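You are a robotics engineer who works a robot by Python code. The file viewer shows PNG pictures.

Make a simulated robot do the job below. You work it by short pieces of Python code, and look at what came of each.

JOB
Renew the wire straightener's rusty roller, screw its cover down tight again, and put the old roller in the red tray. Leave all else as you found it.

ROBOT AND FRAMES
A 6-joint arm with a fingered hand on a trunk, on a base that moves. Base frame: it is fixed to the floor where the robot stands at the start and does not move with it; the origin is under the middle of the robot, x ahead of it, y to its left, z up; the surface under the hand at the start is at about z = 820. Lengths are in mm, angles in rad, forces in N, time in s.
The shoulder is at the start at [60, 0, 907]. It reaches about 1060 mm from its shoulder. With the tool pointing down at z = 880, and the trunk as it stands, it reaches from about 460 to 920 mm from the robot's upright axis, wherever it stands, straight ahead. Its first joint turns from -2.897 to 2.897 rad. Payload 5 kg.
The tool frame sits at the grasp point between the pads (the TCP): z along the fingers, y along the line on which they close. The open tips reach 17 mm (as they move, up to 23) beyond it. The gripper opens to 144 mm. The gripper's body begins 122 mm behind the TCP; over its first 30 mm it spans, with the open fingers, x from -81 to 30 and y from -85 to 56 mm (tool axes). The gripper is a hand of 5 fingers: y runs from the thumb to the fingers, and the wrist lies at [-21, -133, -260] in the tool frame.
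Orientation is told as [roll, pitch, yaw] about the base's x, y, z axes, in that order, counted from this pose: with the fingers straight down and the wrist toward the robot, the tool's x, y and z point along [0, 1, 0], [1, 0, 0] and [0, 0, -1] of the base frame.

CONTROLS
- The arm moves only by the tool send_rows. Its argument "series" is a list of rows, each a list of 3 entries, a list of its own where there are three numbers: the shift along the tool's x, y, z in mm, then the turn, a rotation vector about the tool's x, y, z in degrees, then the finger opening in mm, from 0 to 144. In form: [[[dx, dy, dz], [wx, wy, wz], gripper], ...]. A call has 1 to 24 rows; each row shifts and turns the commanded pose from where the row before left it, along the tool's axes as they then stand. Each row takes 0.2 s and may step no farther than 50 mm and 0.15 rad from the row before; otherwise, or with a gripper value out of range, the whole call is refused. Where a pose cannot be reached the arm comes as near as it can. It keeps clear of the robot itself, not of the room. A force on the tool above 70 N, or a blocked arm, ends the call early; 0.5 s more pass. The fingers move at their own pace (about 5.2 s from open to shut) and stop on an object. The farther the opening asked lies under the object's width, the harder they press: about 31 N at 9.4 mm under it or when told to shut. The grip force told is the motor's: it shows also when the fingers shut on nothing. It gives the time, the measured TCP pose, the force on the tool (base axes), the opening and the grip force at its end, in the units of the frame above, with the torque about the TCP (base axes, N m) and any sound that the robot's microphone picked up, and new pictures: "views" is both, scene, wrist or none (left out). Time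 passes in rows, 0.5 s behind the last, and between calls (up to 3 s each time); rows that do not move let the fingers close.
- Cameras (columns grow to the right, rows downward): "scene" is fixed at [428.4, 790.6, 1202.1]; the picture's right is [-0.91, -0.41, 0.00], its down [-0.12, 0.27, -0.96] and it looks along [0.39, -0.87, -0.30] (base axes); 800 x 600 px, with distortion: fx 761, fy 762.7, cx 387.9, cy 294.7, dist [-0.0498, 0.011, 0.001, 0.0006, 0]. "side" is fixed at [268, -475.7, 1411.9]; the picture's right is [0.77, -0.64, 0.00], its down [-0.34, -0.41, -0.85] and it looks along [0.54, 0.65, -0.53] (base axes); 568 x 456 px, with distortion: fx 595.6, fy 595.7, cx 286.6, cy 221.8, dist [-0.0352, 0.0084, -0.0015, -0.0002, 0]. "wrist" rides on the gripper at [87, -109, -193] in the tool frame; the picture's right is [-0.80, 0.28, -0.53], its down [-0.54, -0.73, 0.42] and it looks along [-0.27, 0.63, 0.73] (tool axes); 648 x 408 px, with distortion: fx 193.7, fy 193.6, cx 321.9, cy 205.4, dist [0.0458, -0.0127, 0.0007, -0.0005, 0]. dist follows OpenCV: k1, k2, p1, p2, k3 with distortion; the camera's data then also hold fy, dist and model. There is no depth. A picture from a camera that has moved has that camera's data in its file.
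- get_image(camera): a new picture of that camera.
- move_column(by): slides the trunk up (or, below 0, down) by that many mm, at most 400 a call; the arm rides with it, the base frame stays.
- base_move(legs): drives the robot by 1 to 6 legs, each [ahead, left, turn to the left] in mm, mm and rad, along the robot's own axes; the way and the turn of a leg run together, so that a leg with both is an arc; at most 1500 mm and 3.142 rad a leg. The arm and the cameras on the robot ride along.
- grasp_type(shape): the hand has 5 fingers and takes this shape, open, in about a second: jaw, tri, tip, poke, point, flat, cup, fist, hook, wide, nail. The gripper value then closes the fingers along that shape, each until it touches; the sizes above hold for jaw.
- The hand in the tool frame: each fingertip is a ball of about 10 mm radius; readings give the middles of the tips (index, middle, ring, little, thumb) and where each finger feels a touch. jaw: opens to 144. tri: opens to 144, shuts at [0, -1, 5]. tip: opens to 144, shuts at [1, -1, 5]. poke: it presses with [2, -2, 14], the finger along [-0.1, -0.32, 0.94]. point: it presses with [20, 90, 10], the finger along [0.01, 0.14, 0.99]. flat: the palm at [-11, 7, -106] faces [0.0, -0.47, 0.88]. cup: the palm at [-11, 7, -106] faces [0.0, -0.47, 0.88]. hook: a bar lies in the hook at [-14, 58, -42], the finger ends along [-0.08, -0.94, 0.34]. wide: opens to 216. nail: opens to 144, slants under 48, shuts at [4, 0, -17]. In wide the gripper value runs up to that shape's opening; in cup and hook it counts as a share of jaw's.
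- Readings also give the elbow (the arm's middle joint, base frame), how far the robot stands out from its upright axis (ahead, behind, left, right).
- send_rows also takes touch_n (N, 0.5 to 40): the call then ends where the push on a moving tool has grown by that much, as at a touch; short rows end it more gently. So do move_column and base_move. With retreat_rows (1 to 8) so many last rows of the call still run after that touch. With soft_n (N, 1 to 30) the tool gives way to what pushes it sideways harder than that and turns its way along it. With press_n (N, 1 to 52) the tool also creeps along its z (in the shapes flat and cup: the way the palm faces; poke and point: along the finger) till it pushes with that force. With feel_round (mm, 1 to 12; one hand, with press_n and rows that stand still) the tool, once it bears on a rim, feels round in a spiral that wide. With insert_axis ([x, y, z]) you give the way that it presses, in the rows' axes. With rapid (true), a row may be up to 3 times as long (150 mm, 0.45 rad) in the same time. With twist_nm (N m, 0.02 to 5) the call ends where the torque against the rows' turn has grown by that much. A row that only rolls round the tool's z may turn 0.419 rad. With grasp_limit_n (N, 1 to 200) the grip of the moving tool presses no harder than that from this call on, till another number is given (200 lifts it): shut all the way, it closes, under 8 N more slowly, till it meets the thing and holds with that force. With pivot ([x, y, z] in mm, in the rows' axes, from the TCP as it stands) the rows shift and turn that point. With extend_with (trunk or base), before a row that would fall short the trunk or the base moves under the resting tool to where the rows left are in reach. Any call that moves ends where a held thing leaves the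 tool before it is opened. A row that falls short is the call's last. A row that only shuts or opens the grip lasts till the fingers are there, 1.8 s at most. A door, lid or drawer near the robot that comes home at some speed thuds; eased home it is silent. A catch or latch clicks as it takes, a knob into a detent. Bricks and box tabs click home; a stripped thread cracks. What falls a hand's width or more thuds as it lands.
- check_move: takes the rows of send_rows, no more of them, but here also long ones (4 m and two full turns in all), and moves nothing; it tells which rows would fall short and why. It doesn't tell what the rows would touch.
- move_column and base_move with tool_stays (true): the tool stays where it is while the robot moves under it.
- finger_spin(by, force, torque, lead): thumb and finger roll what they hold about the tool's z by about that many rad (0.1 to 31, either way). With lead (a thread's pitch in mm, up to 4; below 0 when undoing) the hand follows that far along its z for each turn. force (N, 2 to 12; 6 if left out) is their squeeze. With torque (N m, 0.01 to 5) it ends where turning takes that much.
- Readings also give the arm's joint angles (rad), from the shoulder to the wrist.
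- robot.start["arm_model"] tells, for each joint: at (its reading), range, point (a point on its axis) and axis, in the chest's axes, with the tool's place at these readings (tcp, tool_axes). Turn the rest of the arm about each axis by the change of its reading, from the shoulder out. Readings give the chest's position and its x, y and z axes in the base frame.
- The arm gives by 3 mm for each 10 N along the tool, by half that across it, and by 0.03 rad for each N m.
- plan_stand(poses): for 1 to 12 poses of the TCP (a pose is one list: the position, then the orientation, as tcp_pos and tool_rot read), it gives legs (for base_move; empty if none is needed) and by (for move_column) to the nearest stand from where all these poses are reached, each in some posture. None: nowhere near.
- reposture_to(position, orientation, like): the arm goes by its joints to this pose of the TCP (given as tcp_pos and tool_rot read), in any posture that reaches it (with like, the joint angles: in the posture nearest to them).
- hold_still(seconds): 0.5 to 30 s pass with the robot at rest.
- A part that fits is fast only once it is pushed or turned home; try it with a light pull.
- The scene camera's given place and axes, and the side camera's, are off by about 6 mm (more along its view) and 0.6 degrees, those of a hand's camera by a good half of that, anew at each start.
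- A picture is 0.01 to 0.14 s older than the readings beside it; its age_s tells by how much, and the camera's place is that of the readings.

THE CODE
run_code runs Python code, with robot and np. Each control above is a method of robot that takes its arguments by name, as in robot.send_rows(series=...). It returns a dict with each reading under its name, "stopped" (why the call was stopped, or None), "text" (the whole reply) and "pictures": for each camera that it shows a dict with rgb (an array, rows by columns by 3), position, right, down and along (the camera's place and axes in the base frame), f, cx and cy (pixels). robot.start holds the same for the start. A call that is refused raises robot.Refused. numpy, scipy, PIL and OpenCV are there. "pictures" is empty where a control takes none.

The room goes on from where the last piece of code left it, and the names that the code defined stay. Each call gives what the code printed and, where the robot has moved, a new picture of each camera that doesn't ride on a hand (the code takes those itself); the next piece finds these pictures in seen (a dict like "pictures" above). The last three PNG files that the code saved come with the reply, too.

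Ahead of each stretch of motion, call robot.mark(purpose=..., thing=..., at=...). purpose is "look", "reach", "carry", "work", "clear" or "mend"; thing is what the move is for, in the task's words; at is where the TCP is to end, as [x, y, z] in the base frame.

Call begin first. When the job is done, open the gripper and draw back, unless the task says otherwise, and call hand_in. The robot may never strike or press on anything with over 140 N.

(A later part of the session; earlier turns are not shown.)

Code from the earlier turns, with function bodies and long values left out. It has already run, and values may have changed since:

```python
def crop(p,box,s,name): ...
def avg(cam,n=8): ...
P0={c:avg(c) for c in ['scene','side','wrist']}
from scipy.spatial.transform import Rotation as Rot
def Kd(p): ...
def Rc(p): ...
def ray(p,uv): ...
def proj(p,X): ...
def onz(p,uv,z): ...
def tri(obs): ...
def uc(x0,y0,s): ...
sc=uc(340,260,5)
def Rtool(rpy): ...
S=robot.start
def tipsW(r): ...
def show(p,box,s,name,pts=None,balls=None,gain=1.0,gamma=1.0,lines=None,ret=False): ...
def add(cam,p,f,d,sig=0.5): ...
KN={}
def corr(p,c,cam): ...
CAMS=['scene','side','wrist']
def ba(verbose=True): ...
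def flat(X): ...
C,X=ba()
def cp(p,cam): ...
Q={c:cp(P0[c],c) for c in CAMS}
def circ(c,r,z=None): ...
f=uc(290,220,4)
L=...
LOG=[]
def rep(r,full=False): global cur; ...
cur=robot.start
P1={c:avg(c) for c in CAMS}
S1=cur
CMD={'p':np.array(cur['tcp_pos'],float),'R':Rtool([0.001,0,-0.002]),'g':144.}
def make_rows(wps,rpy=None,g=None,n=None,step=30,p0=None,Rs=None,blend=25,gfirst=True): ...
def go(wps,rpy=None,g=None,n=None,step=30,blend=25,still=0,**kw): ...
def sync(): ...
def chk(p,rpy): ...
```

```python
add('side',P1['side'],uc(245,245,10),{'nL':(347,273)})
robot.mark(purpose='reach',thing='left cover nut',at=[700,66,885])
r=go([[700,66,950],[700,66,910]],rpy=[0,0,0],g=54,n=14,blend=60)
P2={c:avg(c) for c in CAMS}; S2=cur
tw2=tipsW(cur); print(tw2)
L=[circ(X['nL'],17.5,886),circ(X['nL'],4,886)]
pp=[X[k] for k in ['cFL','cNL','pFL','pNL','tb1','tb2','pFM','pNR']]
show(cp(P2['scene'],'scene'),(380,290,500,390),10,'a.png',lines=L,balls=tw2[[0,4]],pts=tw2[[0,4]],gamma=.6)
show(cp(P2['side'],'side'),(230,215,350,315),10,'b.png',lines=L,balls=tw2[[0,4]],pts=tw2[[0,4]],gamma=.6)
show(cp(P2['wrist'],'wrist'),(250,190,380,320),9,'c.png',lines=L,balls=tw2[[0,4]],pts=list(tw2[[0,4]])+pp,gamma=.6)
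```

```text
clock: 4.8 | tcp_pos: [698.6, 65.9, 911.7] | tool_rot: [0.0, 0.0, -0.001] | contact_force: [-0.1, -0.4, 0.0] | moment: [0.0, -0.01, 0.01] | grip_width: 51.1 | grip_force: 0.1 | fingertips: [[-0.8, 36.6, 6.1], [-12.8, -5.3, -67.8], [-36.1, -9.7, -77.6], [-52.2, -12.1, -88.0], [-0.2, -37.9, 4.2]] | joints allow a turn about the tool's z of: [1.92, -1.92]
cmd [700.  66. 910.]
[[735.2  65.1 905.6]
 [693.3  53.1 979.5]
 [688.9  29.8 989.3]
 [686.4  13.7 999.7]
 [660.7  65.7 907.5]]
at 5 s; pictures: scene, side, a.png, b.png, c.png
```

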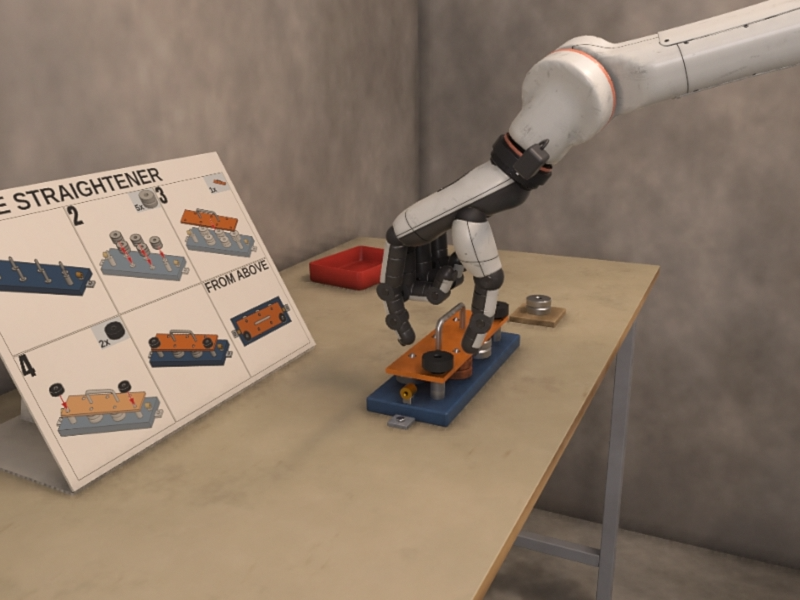

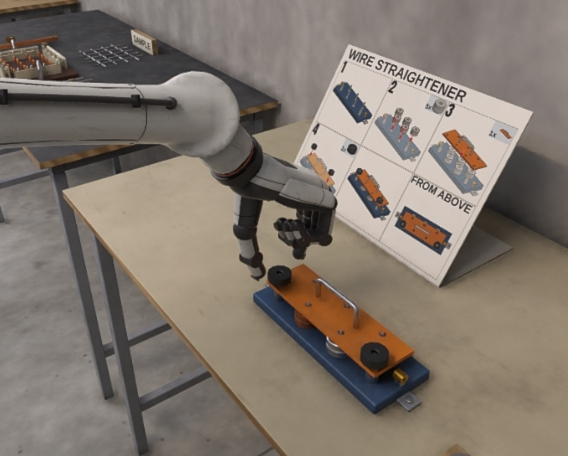

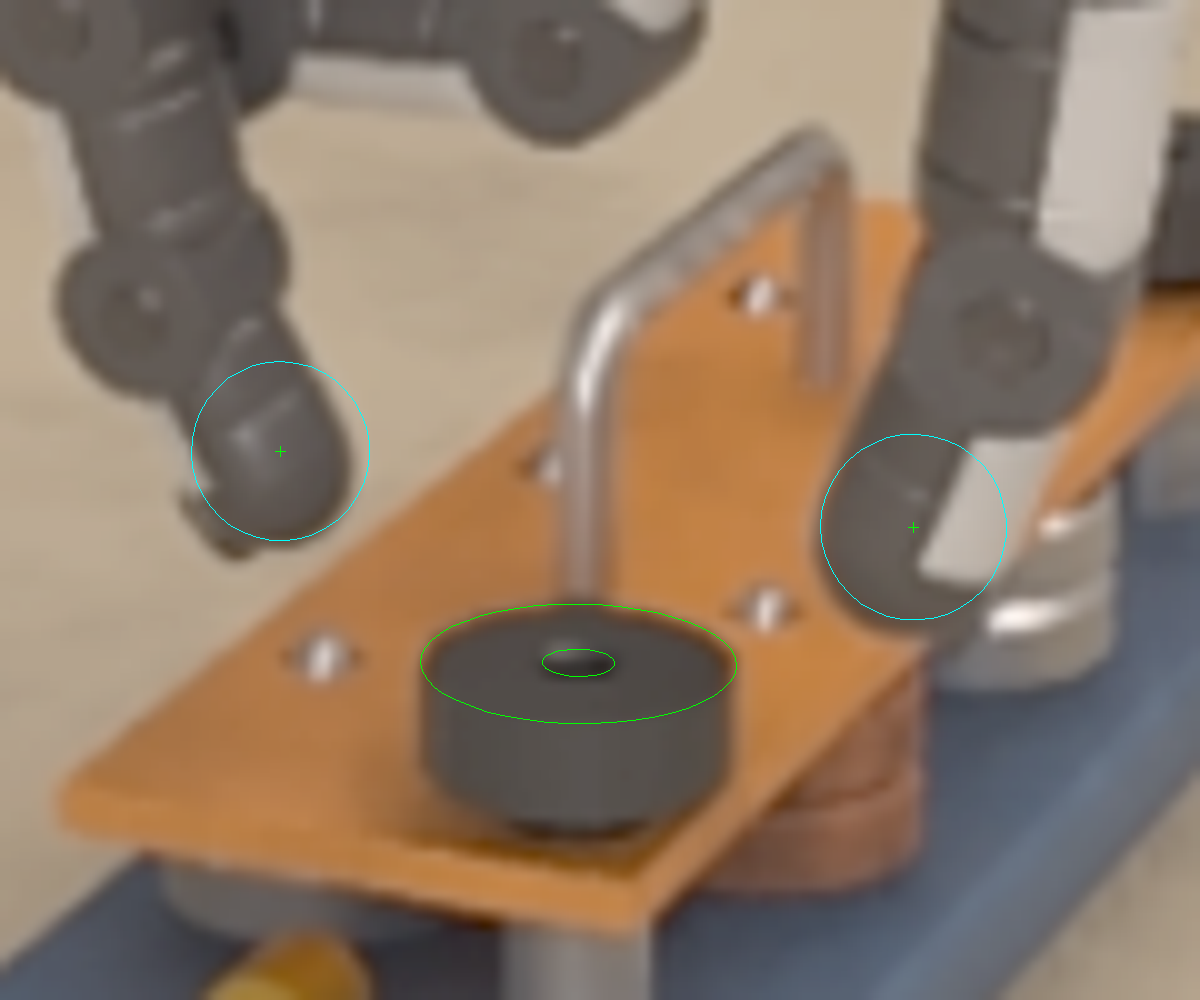

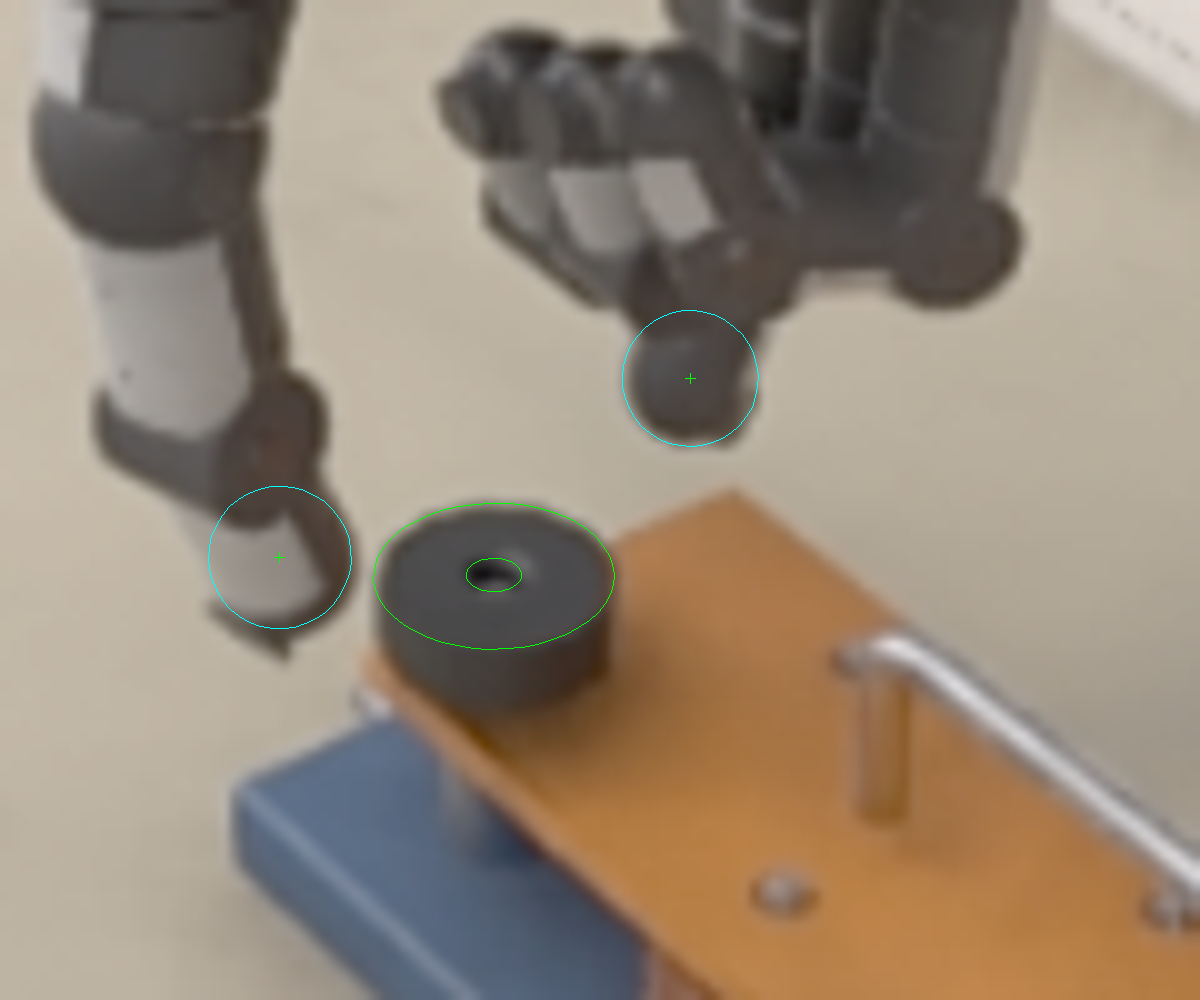

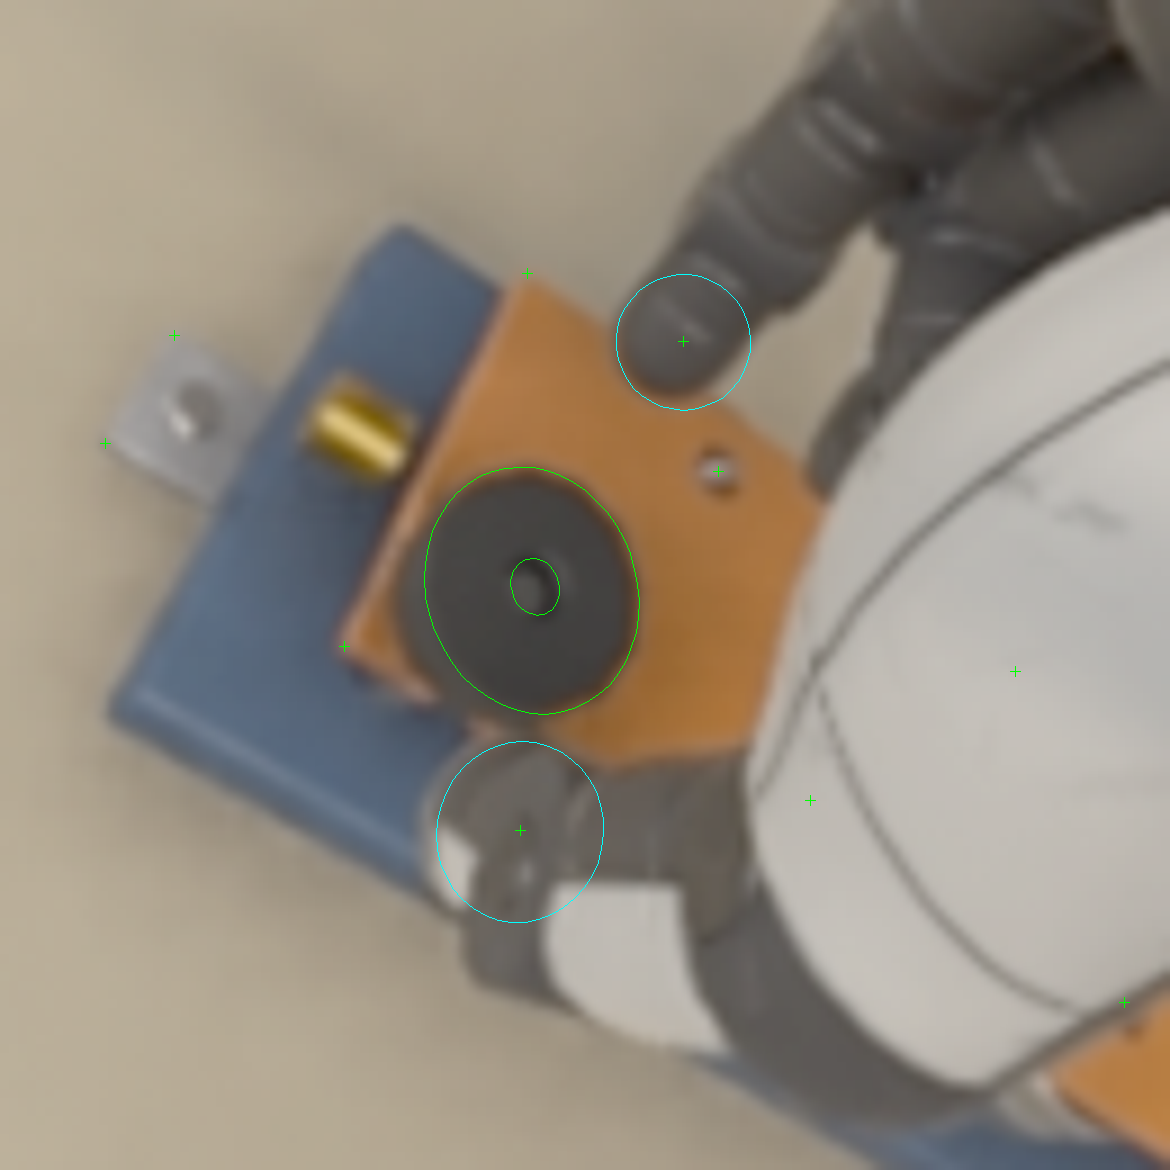

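```python
r=robot.get_image(camera='wrist'); print(r.keys())
np.set_printoptions(precision=2,suppress=True)
for Pk,Sk in [(P0,S),(P1,S1),(P2,S2)]:
    R=Rtool(Sk['tool_rot']); print(R.T@(Pk['wrist']['position']-Sk['tcp_pos']),np.degrees(Rot.from_matrix(Rc(Pk['wrist'])@R).as_rotvec()))
KN['i2']=tw2[0];KN['t2']=tw2[4]
add('scene',P2['scene'],uc(380,290,10),{'i2':(275,462),'t2':(911,540)},.7)
add('side',P2['side'],uc(230,215,10),{'i2':(685,380),'t2':(280,562)},.7)
add('wrist',P2['wrist'],uc(250,190,9),{'i2':(674,341),'t2':(516,830)},.7)
add('wrist',P2['wrist'],uc(250,190,9),{'cFL':(527,272),'cNL':(340,648),'pFL':(717,471),'nL':(536,587),'tb1':(101,434),'tb2':(173,328)},.5)
C,X=ba()
print(cur['text'])
```

```text
dict_keys(['stopped', 'text', 'taken', 'pictures'])
[  87.68 -109.29 -195.13] [  35.18  -45.81 -142.06]
[  87.37 -109.46 -195.2 ] [  35.08  -45.88 -142.03]
[  87.69 -107.69 -193.6 ] [  35.09  -45.84 -142.16]
scene [ -1.04   0.7  -12.04] [0.23, 0.45, -0.83]
side [ 3.   -0.92 -0.63] [0.18, 0.25, 0.61]
wrist [ 0.51 -1.72  0.69] [-0.02, -0.04, -0.2]
BBL [948.95 361.88 824.63] [1.74 1.36 1.25]
BBR [925.28 -56.11 824.59] [1.47 1.26 1.24]
BTR [1074.65  -64.87 1083.56] [2.01 1.54 1.3 ]
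G1 [1008.16  216.13  944.53] [1.75 1.3  1.13]
G2 [1001.35   81.81  944.59] [1.59 1.25 1.14]
G3 [951.26 352.74 831.11] [1.8  1.4  1.24]
G4 [943.3  220.01 831.57] [1.5 1.2 1.2]
G5 [935.96  86.26 831.63] [1.39 1.14 1.19]
G6 [928.49 -46.76 831.12] [1.47 1.24 1.23]
N2 [1003.18  231.69  932.44] [1.73 1.28 1.18]
N3 [992.83 326.25 905.47] [1.84 1.36 1.22]
N4 [975.32 256.   882.87] [1.67 1.27 1.21]
cFL [756.76  79.24 868.35] [0.71 0.74 0.73]
cFR [ 746.59 -152.29  868.5 ] [1.31 1.28 0.77]
cNL [685.07  83.05 868.47] [0.69 0.8  0.72]
cNR [ 677.8  -149.41  868.28] [0.94 1.14 0.75]
nL [699.11  65.52 886.88] [0.59 0.66 0.66]
nR [ 691.62 -133.59  886.88] [0.9  1.09 0.67]
pFL [743.13  33.75 868.53] [0.69 0.76 0.7 ]
pFM [740.59 -35.35 868.5 ] [1.21 1.2  0.77]
pFR [ 737.25 -105.47  868.59] [0.92 1.08 0.74]
pNL [699.79   0.92 868.69] [0.7  0.94 0.71]
pNR [696.89 -68.78 868.56] [0.79 0.99 0.71]
tb1 [713.37 121.86 824.39] [0.83 0.98 1.06]
tb2 [737.07 120.43 823.27] [0.87 0.96 1.08]
res wrist G6 [0.33 1.89]
clock: 4.8
tcp_pos: [698.6, 65.9, 911.7]
tool_rot: [0.0, 0.0, -0.001]
contact_force: [-0.1, -0.4, 0.0]
moment: [0.0, -0.01, 0.01]
grip_width: 51.1
grip_force: 0.1
shape: tip
fingertips: [[-0.8, 36.6, 6.1], [-12.8, -5.3, -67.8], [-36.1, -9.7, -77.6], [-52.2, -12.1, -88.0], [-0.2, -37.9, 4.2]]
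joint angles: [-0.087, 0.18, 0.0, 1.672, -0.283, 0.752, -0.056]
elbow: [161.9, 10.7, 1247.1]
joints allow a turn about the tool's z of: [1.92, -1.92]
trunk travel left (down, up): [-316.0, 274.0]
robot x, y, heading: [0.1, -3.4, 0.006]
stands out: [770.0, 319.0, 319.0, 319.0]
chest position: [0.6, 0.7, 907.2]
chest axes: [[1.0, 0.0, -0.001], [0.0, 1.0, -0.0005], [0.001, 0.0005, 1.0]]
at 5 s; pictures: none, as the robot has not moved
```

```python
r=rep(robot.hold_still(seconds=0.5))
w=robot.get_image(camera='wrist')['pictures']['wrist']
R=Rtool(r['tool_rot']); print(w['position'],P2['wrist']['position'],R.T@(w['position']-r['tcp_pos']))
```

```text
clock: 5.4 | tcp_pos: [698.6, 65.9, 911.4] | tool_rot: [0.0, 0.002, -0.001] | contact_force: [0.1, 0.7, 0.3] | mean force: [0.02, 0.0, -0.1] | moment: [-0.01, -0.01, -0.02] | grip_width: 51.1 | grip_force: 0.1 | fingertips: [[-0.8, 36.6, 6.1], [-12.8, -5.3, -67.8], [-36.1, -9.7, -77.6], [-52.2, -12.1, -88.0], [-0.2, -37.9, 4.2]]
[ 591.2  153.7 1105.1] [ 591.   153.7 1105.3] [  87.69 -107.87 -193.48]
at 5 s; pictures: scene, side
```

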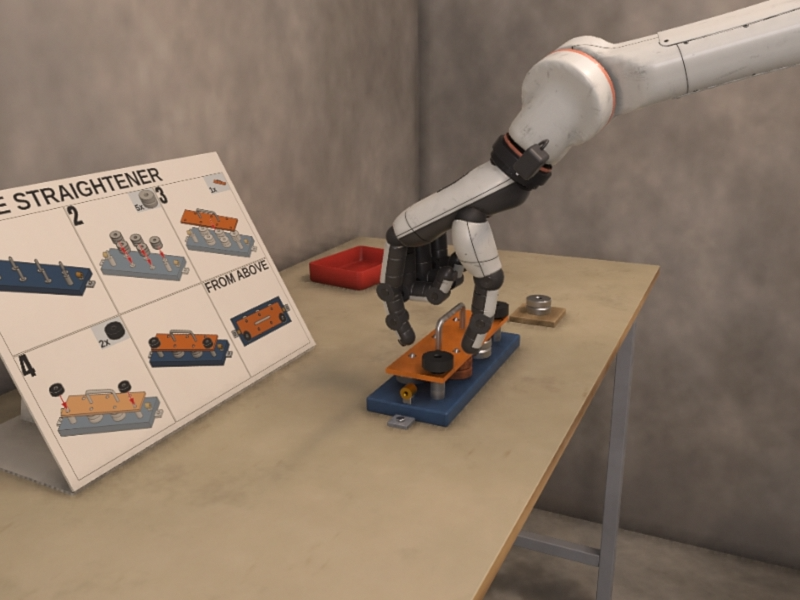

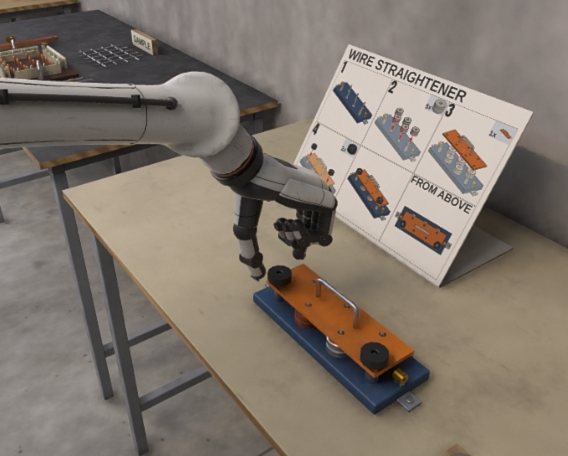

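```python
sync()
r=go([[699.1,66.0,886.5]],n=4,touch_n=4)
r=go([CMD['p']],g=0,n=1,still=2,grasp_limit_n=8)
P3={c:avg(c,4) for c in CAMS}; S3=cur
def view(Pk,cen,lines=None,names='abc',w=(55,55,60),gamma=.6,balls=True,pts=None,s=None):
    t=tipsW(cur)[[0,4]]
    for c,nm,h in zip(CAMS,names,w):
        p=cp(Pk[c],c); u,v=proj(p,cen)[0].round().astype(int)
        show(p,(u-h,v-int(h*.8),u+h,v+int(h*.8)),s or int(550/h),nm+'.png',lines=lines,pts=(list(t) if balls else [])+(list(pts) if pts is not None else []) or None,gamma=gamma)
        print(c,'crop',(u-h,v-int(h*.8),s or int(550/h)))
view(P3,X['nL'],[circ(X['nL'],17.5)])
```

```text
clock: 6.7 | tcp_pos: [702.9, 66.0, 887.4] | tool_rot: [0.002, -0.002, -0.001] | contact_force: [0.0, 0.4, 3.1] | moment: [0.0, -0.14, 0.02] | grip_width: 51.2 | grip_force: 0.0 | fingertips: [[-0.8, 36.6, 6.1], [-12.8, -5.3, -67.8], [-36.1, -9.7, -77.6], [-52.2, -12.1, -88.0], [-0.2, -37.9, 4.2]] | touch: [[3.7, 39.0, 17.8], -, -, -, -] | joints allow a turn about the tool's z of: [2.094, -1.92]
cmd [699.1  66.  886.5]
clock: 9.0 | tcp_pos: [702.4, 64.6, 887.5] | tool_rot: [0.001, -0.005, -0.001] | contact_force: [1.0, -1.2, 3.6] | mean force: [1.98, -0.03, 3.37] | moment: [0.01, -0.15, -0.02] | grip_width: 27.4 | grip_force: 8.0 | fingertips: [[0.8, 22.6, 6.5], [-11.6, -4.7, -80.2], [-35.0, -7.5, -90.4], [-51.7, -8.1, -99.3], [0.0, -29.5, 3.9]] | touch: [[0.9, 19.2, 9.7], -, -, -, [1.3, -20.3, 4.6]] | joints allow a turn about the tool's z of: [2.094, -1.92]
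cmd [699.1  66.  886.5]
scene crop (np.int64(382), np.int64(312), 10)
side crop (np.int64(224), np.int64(228), 10)
wrist crop (np.int64(258), np.int64(203), 9)
at 9 s; pictures: scene, side, a.png, b.png, c.png
```

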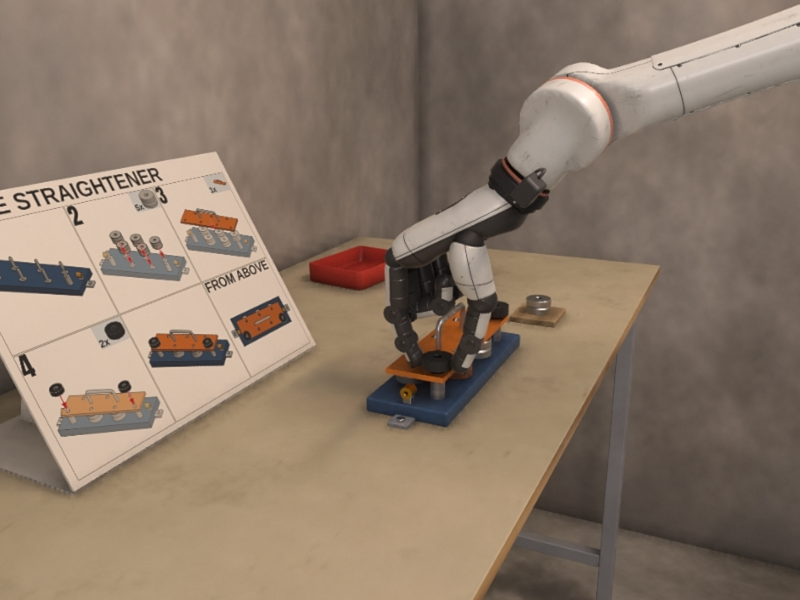

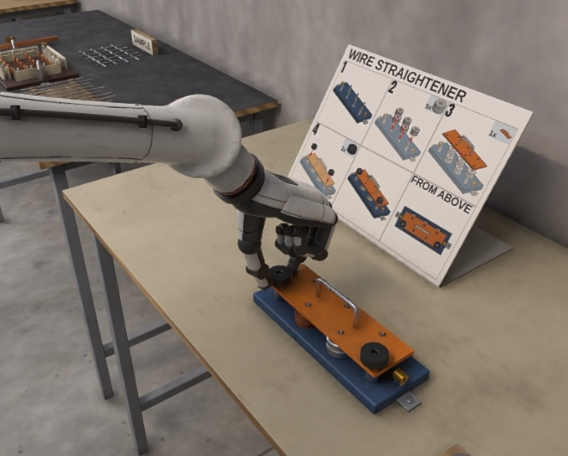

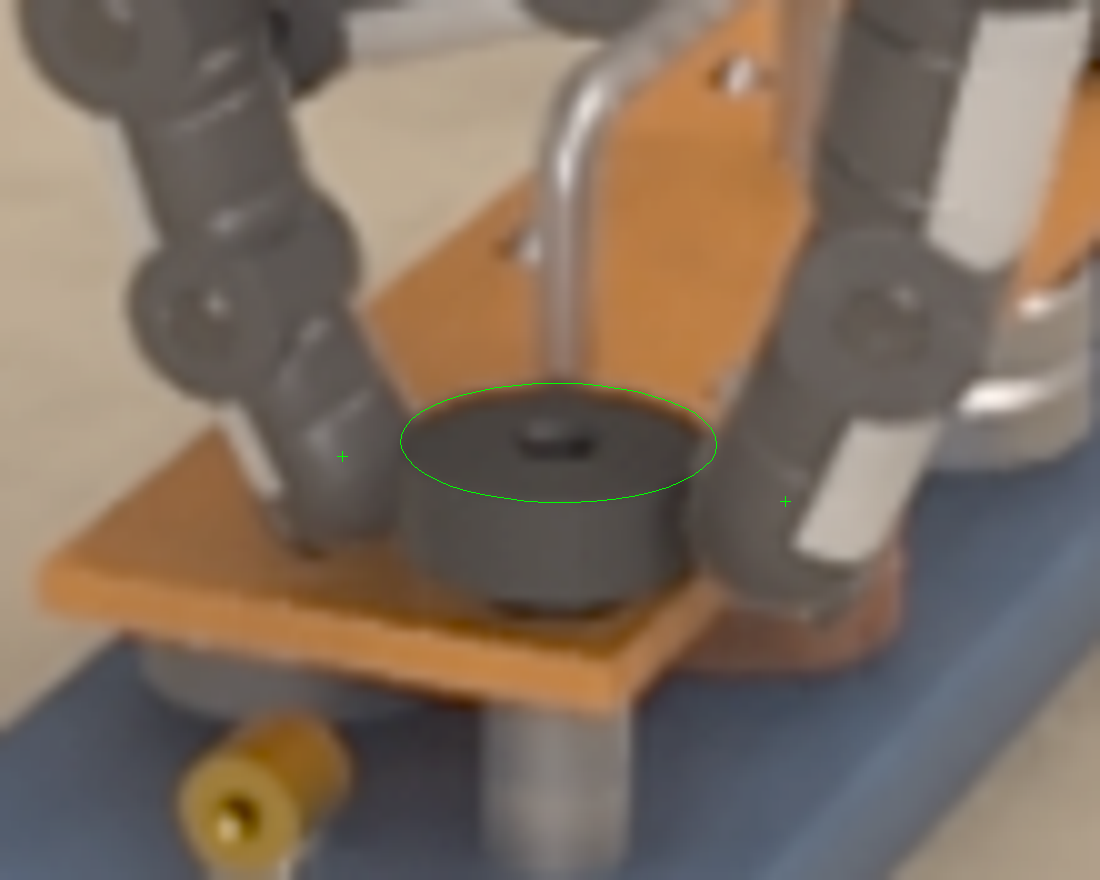

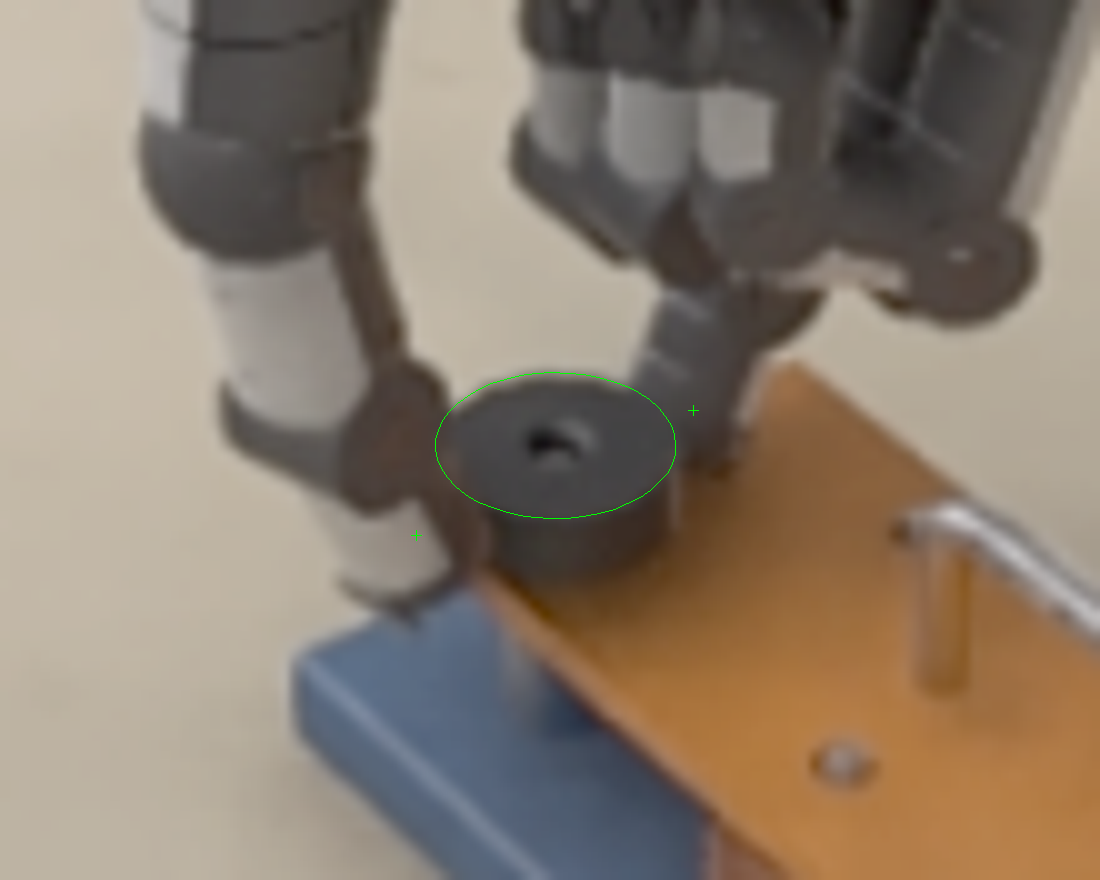

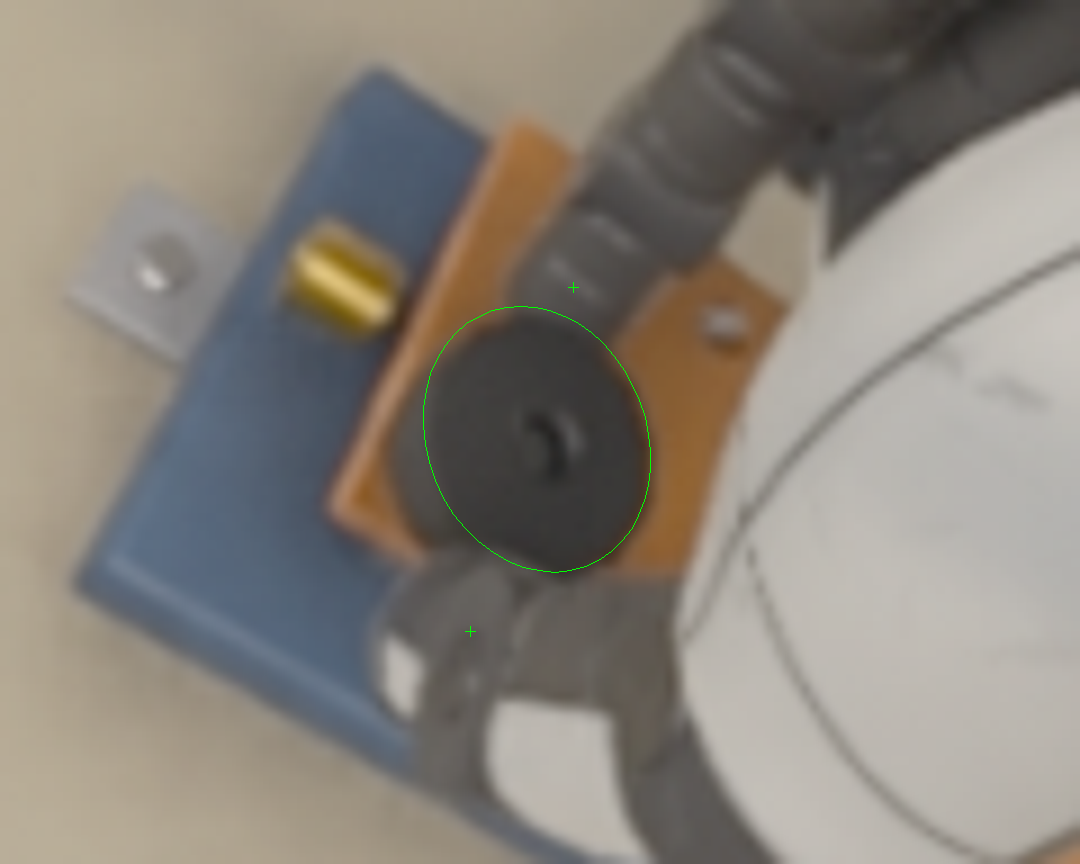

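```python
robot.mark(purpose='work',thing='left cover nut',at=[699.5,65.5,892])
sync()
r=go([[700.0,65.2,889.0]],n=1,grasp_limit_n=12)
r=rep(robot.finger_spin(by=-4*np.pi,force=10,torque=1.0,lead=-1.25),True)
P4={c:avg(c,4) for c in CAMS}; S4=cur
view(P4,X['nL'],[circ(X['nL'],17.5)])
```

```text
clock: 9.6 | tcp_pos: [701.1, 66.6, 886.8] | tool_rot: [-0.001, -0.005, -0.001] | contact_force: [6.6, -1.7, -1.6] | moment: [-0.01, -0.17, 0.01] | grip_width: 26.9 | grip_force: 11.8 | fingertips: [[-0.4, 23.8, 7.1], [-12.1, -2.7, -84.0], [-36.8, -5.7, -93.2], [-53.5, -7.0, -99.9], [-0.4, -27.9, 3.9]] | touch: [[-0.2, 18.0, 8.6], -, -, -, [0.4, -19.2, 4.2]] | joints allow a turn about the tool's z of: [2.094, -1.92]
cmd [700.   65.2 889. ]
clock: 81.6
tcp_pos: [698.3, 65.7, 889.9]
tool_rot: [-0.028, -0.011, 0.0]
contact_force: [-0.4, 0.2, 1.0]
mean force: [0.24, 0.36, -0.2]
moment: [-0.03, -0.01, 0.02]
grip_width: 33.8
grip_force: 0.1
shape: tip
fingertips: [[-1.1, 28.6, 6.4], [-12.1, -2.7, -84.0], [-36.8, -5.7, -93.2], [-53.5, -7.0, -99.9], [0.6, -29.2, 3.8]]
joint angles: [-0.098, 0.187, 0.0, 1.717, -0.323, 0.686, 0.007]
elbow: [164.1, 10.6, 1248.7]
trunk travel left (down, up): [-316.0, 274.0]
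robot x, y, heading: [0.1, -3.4, 0.006]
stands out: [762.0, 319.0, 319.0, 319.0]
chest position: [0.5, 0.2, 906.7]
chest axes: [[1.0, 0.0, -0.0011], [0.0, 1.0, -0.0005], [0.0011, 0.0005, 1.0]]
fingers rolled: -12.566
strokes: 6
scene crop (np.int64(382), np.int64(312), 10)
side crop (np.int64(224), np.int64(228), 10)
wrist crop (np.int64(257), np.int64(201), 9)
at 82 s; pictures: scene, side, a.png, b.png, c.png
```

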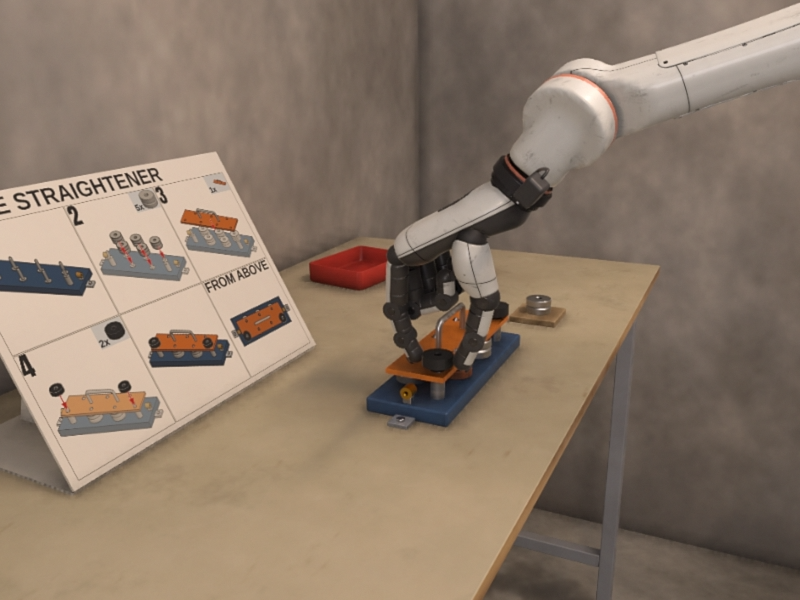

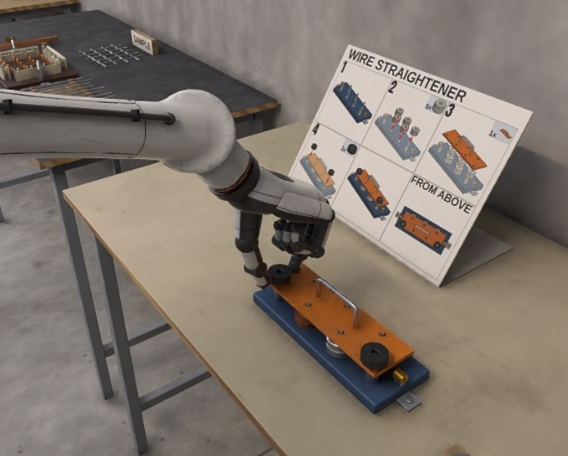

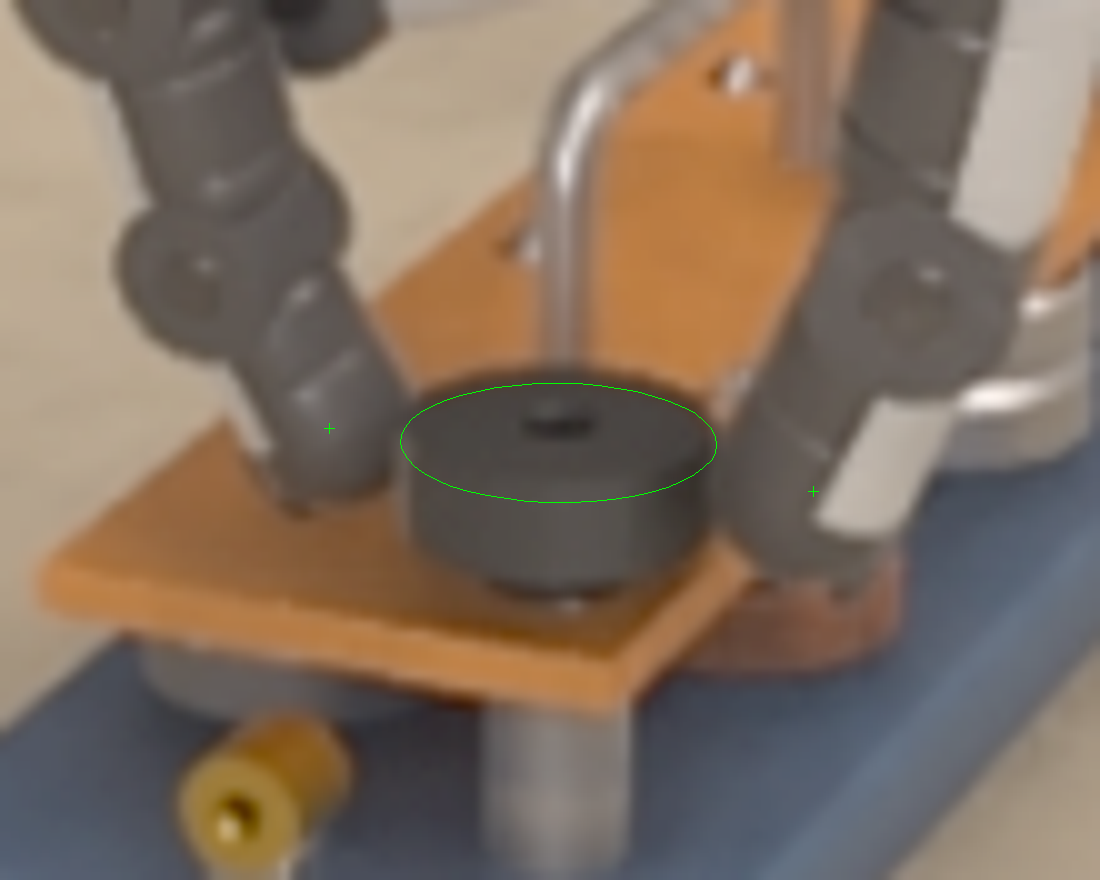

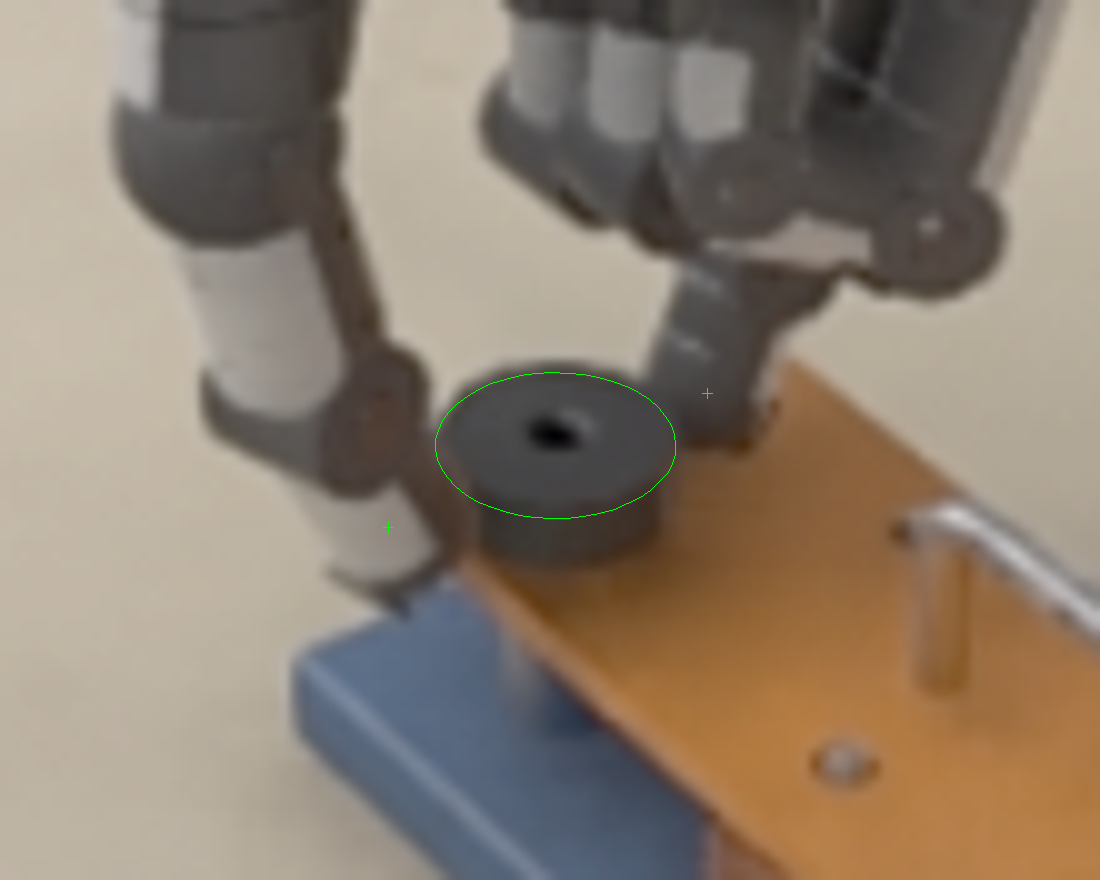

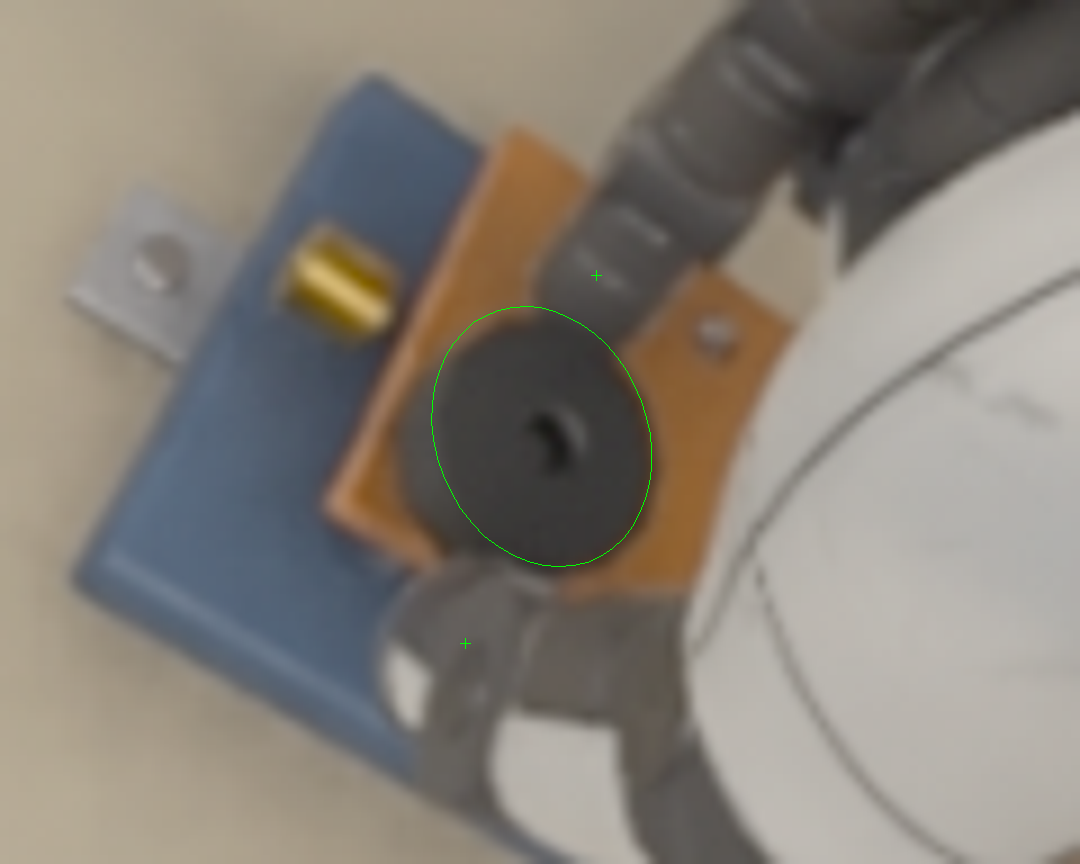

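```python
import time; t0=time.time()
robot.mark(purpose='work',thing='left cover nut',at=[699,65.5,898])
r=rep(robot.finger_spin(by=-31,force=6,lead=-1.25))
P5={c:avg(c,4) for c in CAMS}; S5=cur
view(P5,X['nL'],[circ(X['nL'],17.5)]); print(time.time()-t0)
```

```text
clock: 156.0 | tcp_pos: [701.7, 64.9, 900.8] | tool_rot: [-0.035, 0.012, 1.572] | contact_force: [-0.7, -0.4, 0.2] | moment: [0.04, -0.01, 0.02] | grip_width: 31.3 | grip_force: 5.7 | fingertips: [[0.8, 26.5, 6.3], [-12.5, -2.9, -83.4], [-35.2, -6.8, -93.8], [-51.5, -7.6, -100.2], [0.5, -26.2, 3.3]] | touch: [[1.7, 18.5, 4.9], -, -, -, [-1.1, -17.1, 5.2]] | fingers rolled: -14.137 | strokes: 6 | stopped: it has come off its thread and is still held
scene crop (np.int64(382), np.int64(312), 10)
side crop (np.int64(224), np.int64(228), 10)
wrist crop (np.int64(251), np.int64(201), 9)
47.383522033691406
at 156 s; pictures: scene, side, a.png, b.png, c.png
```

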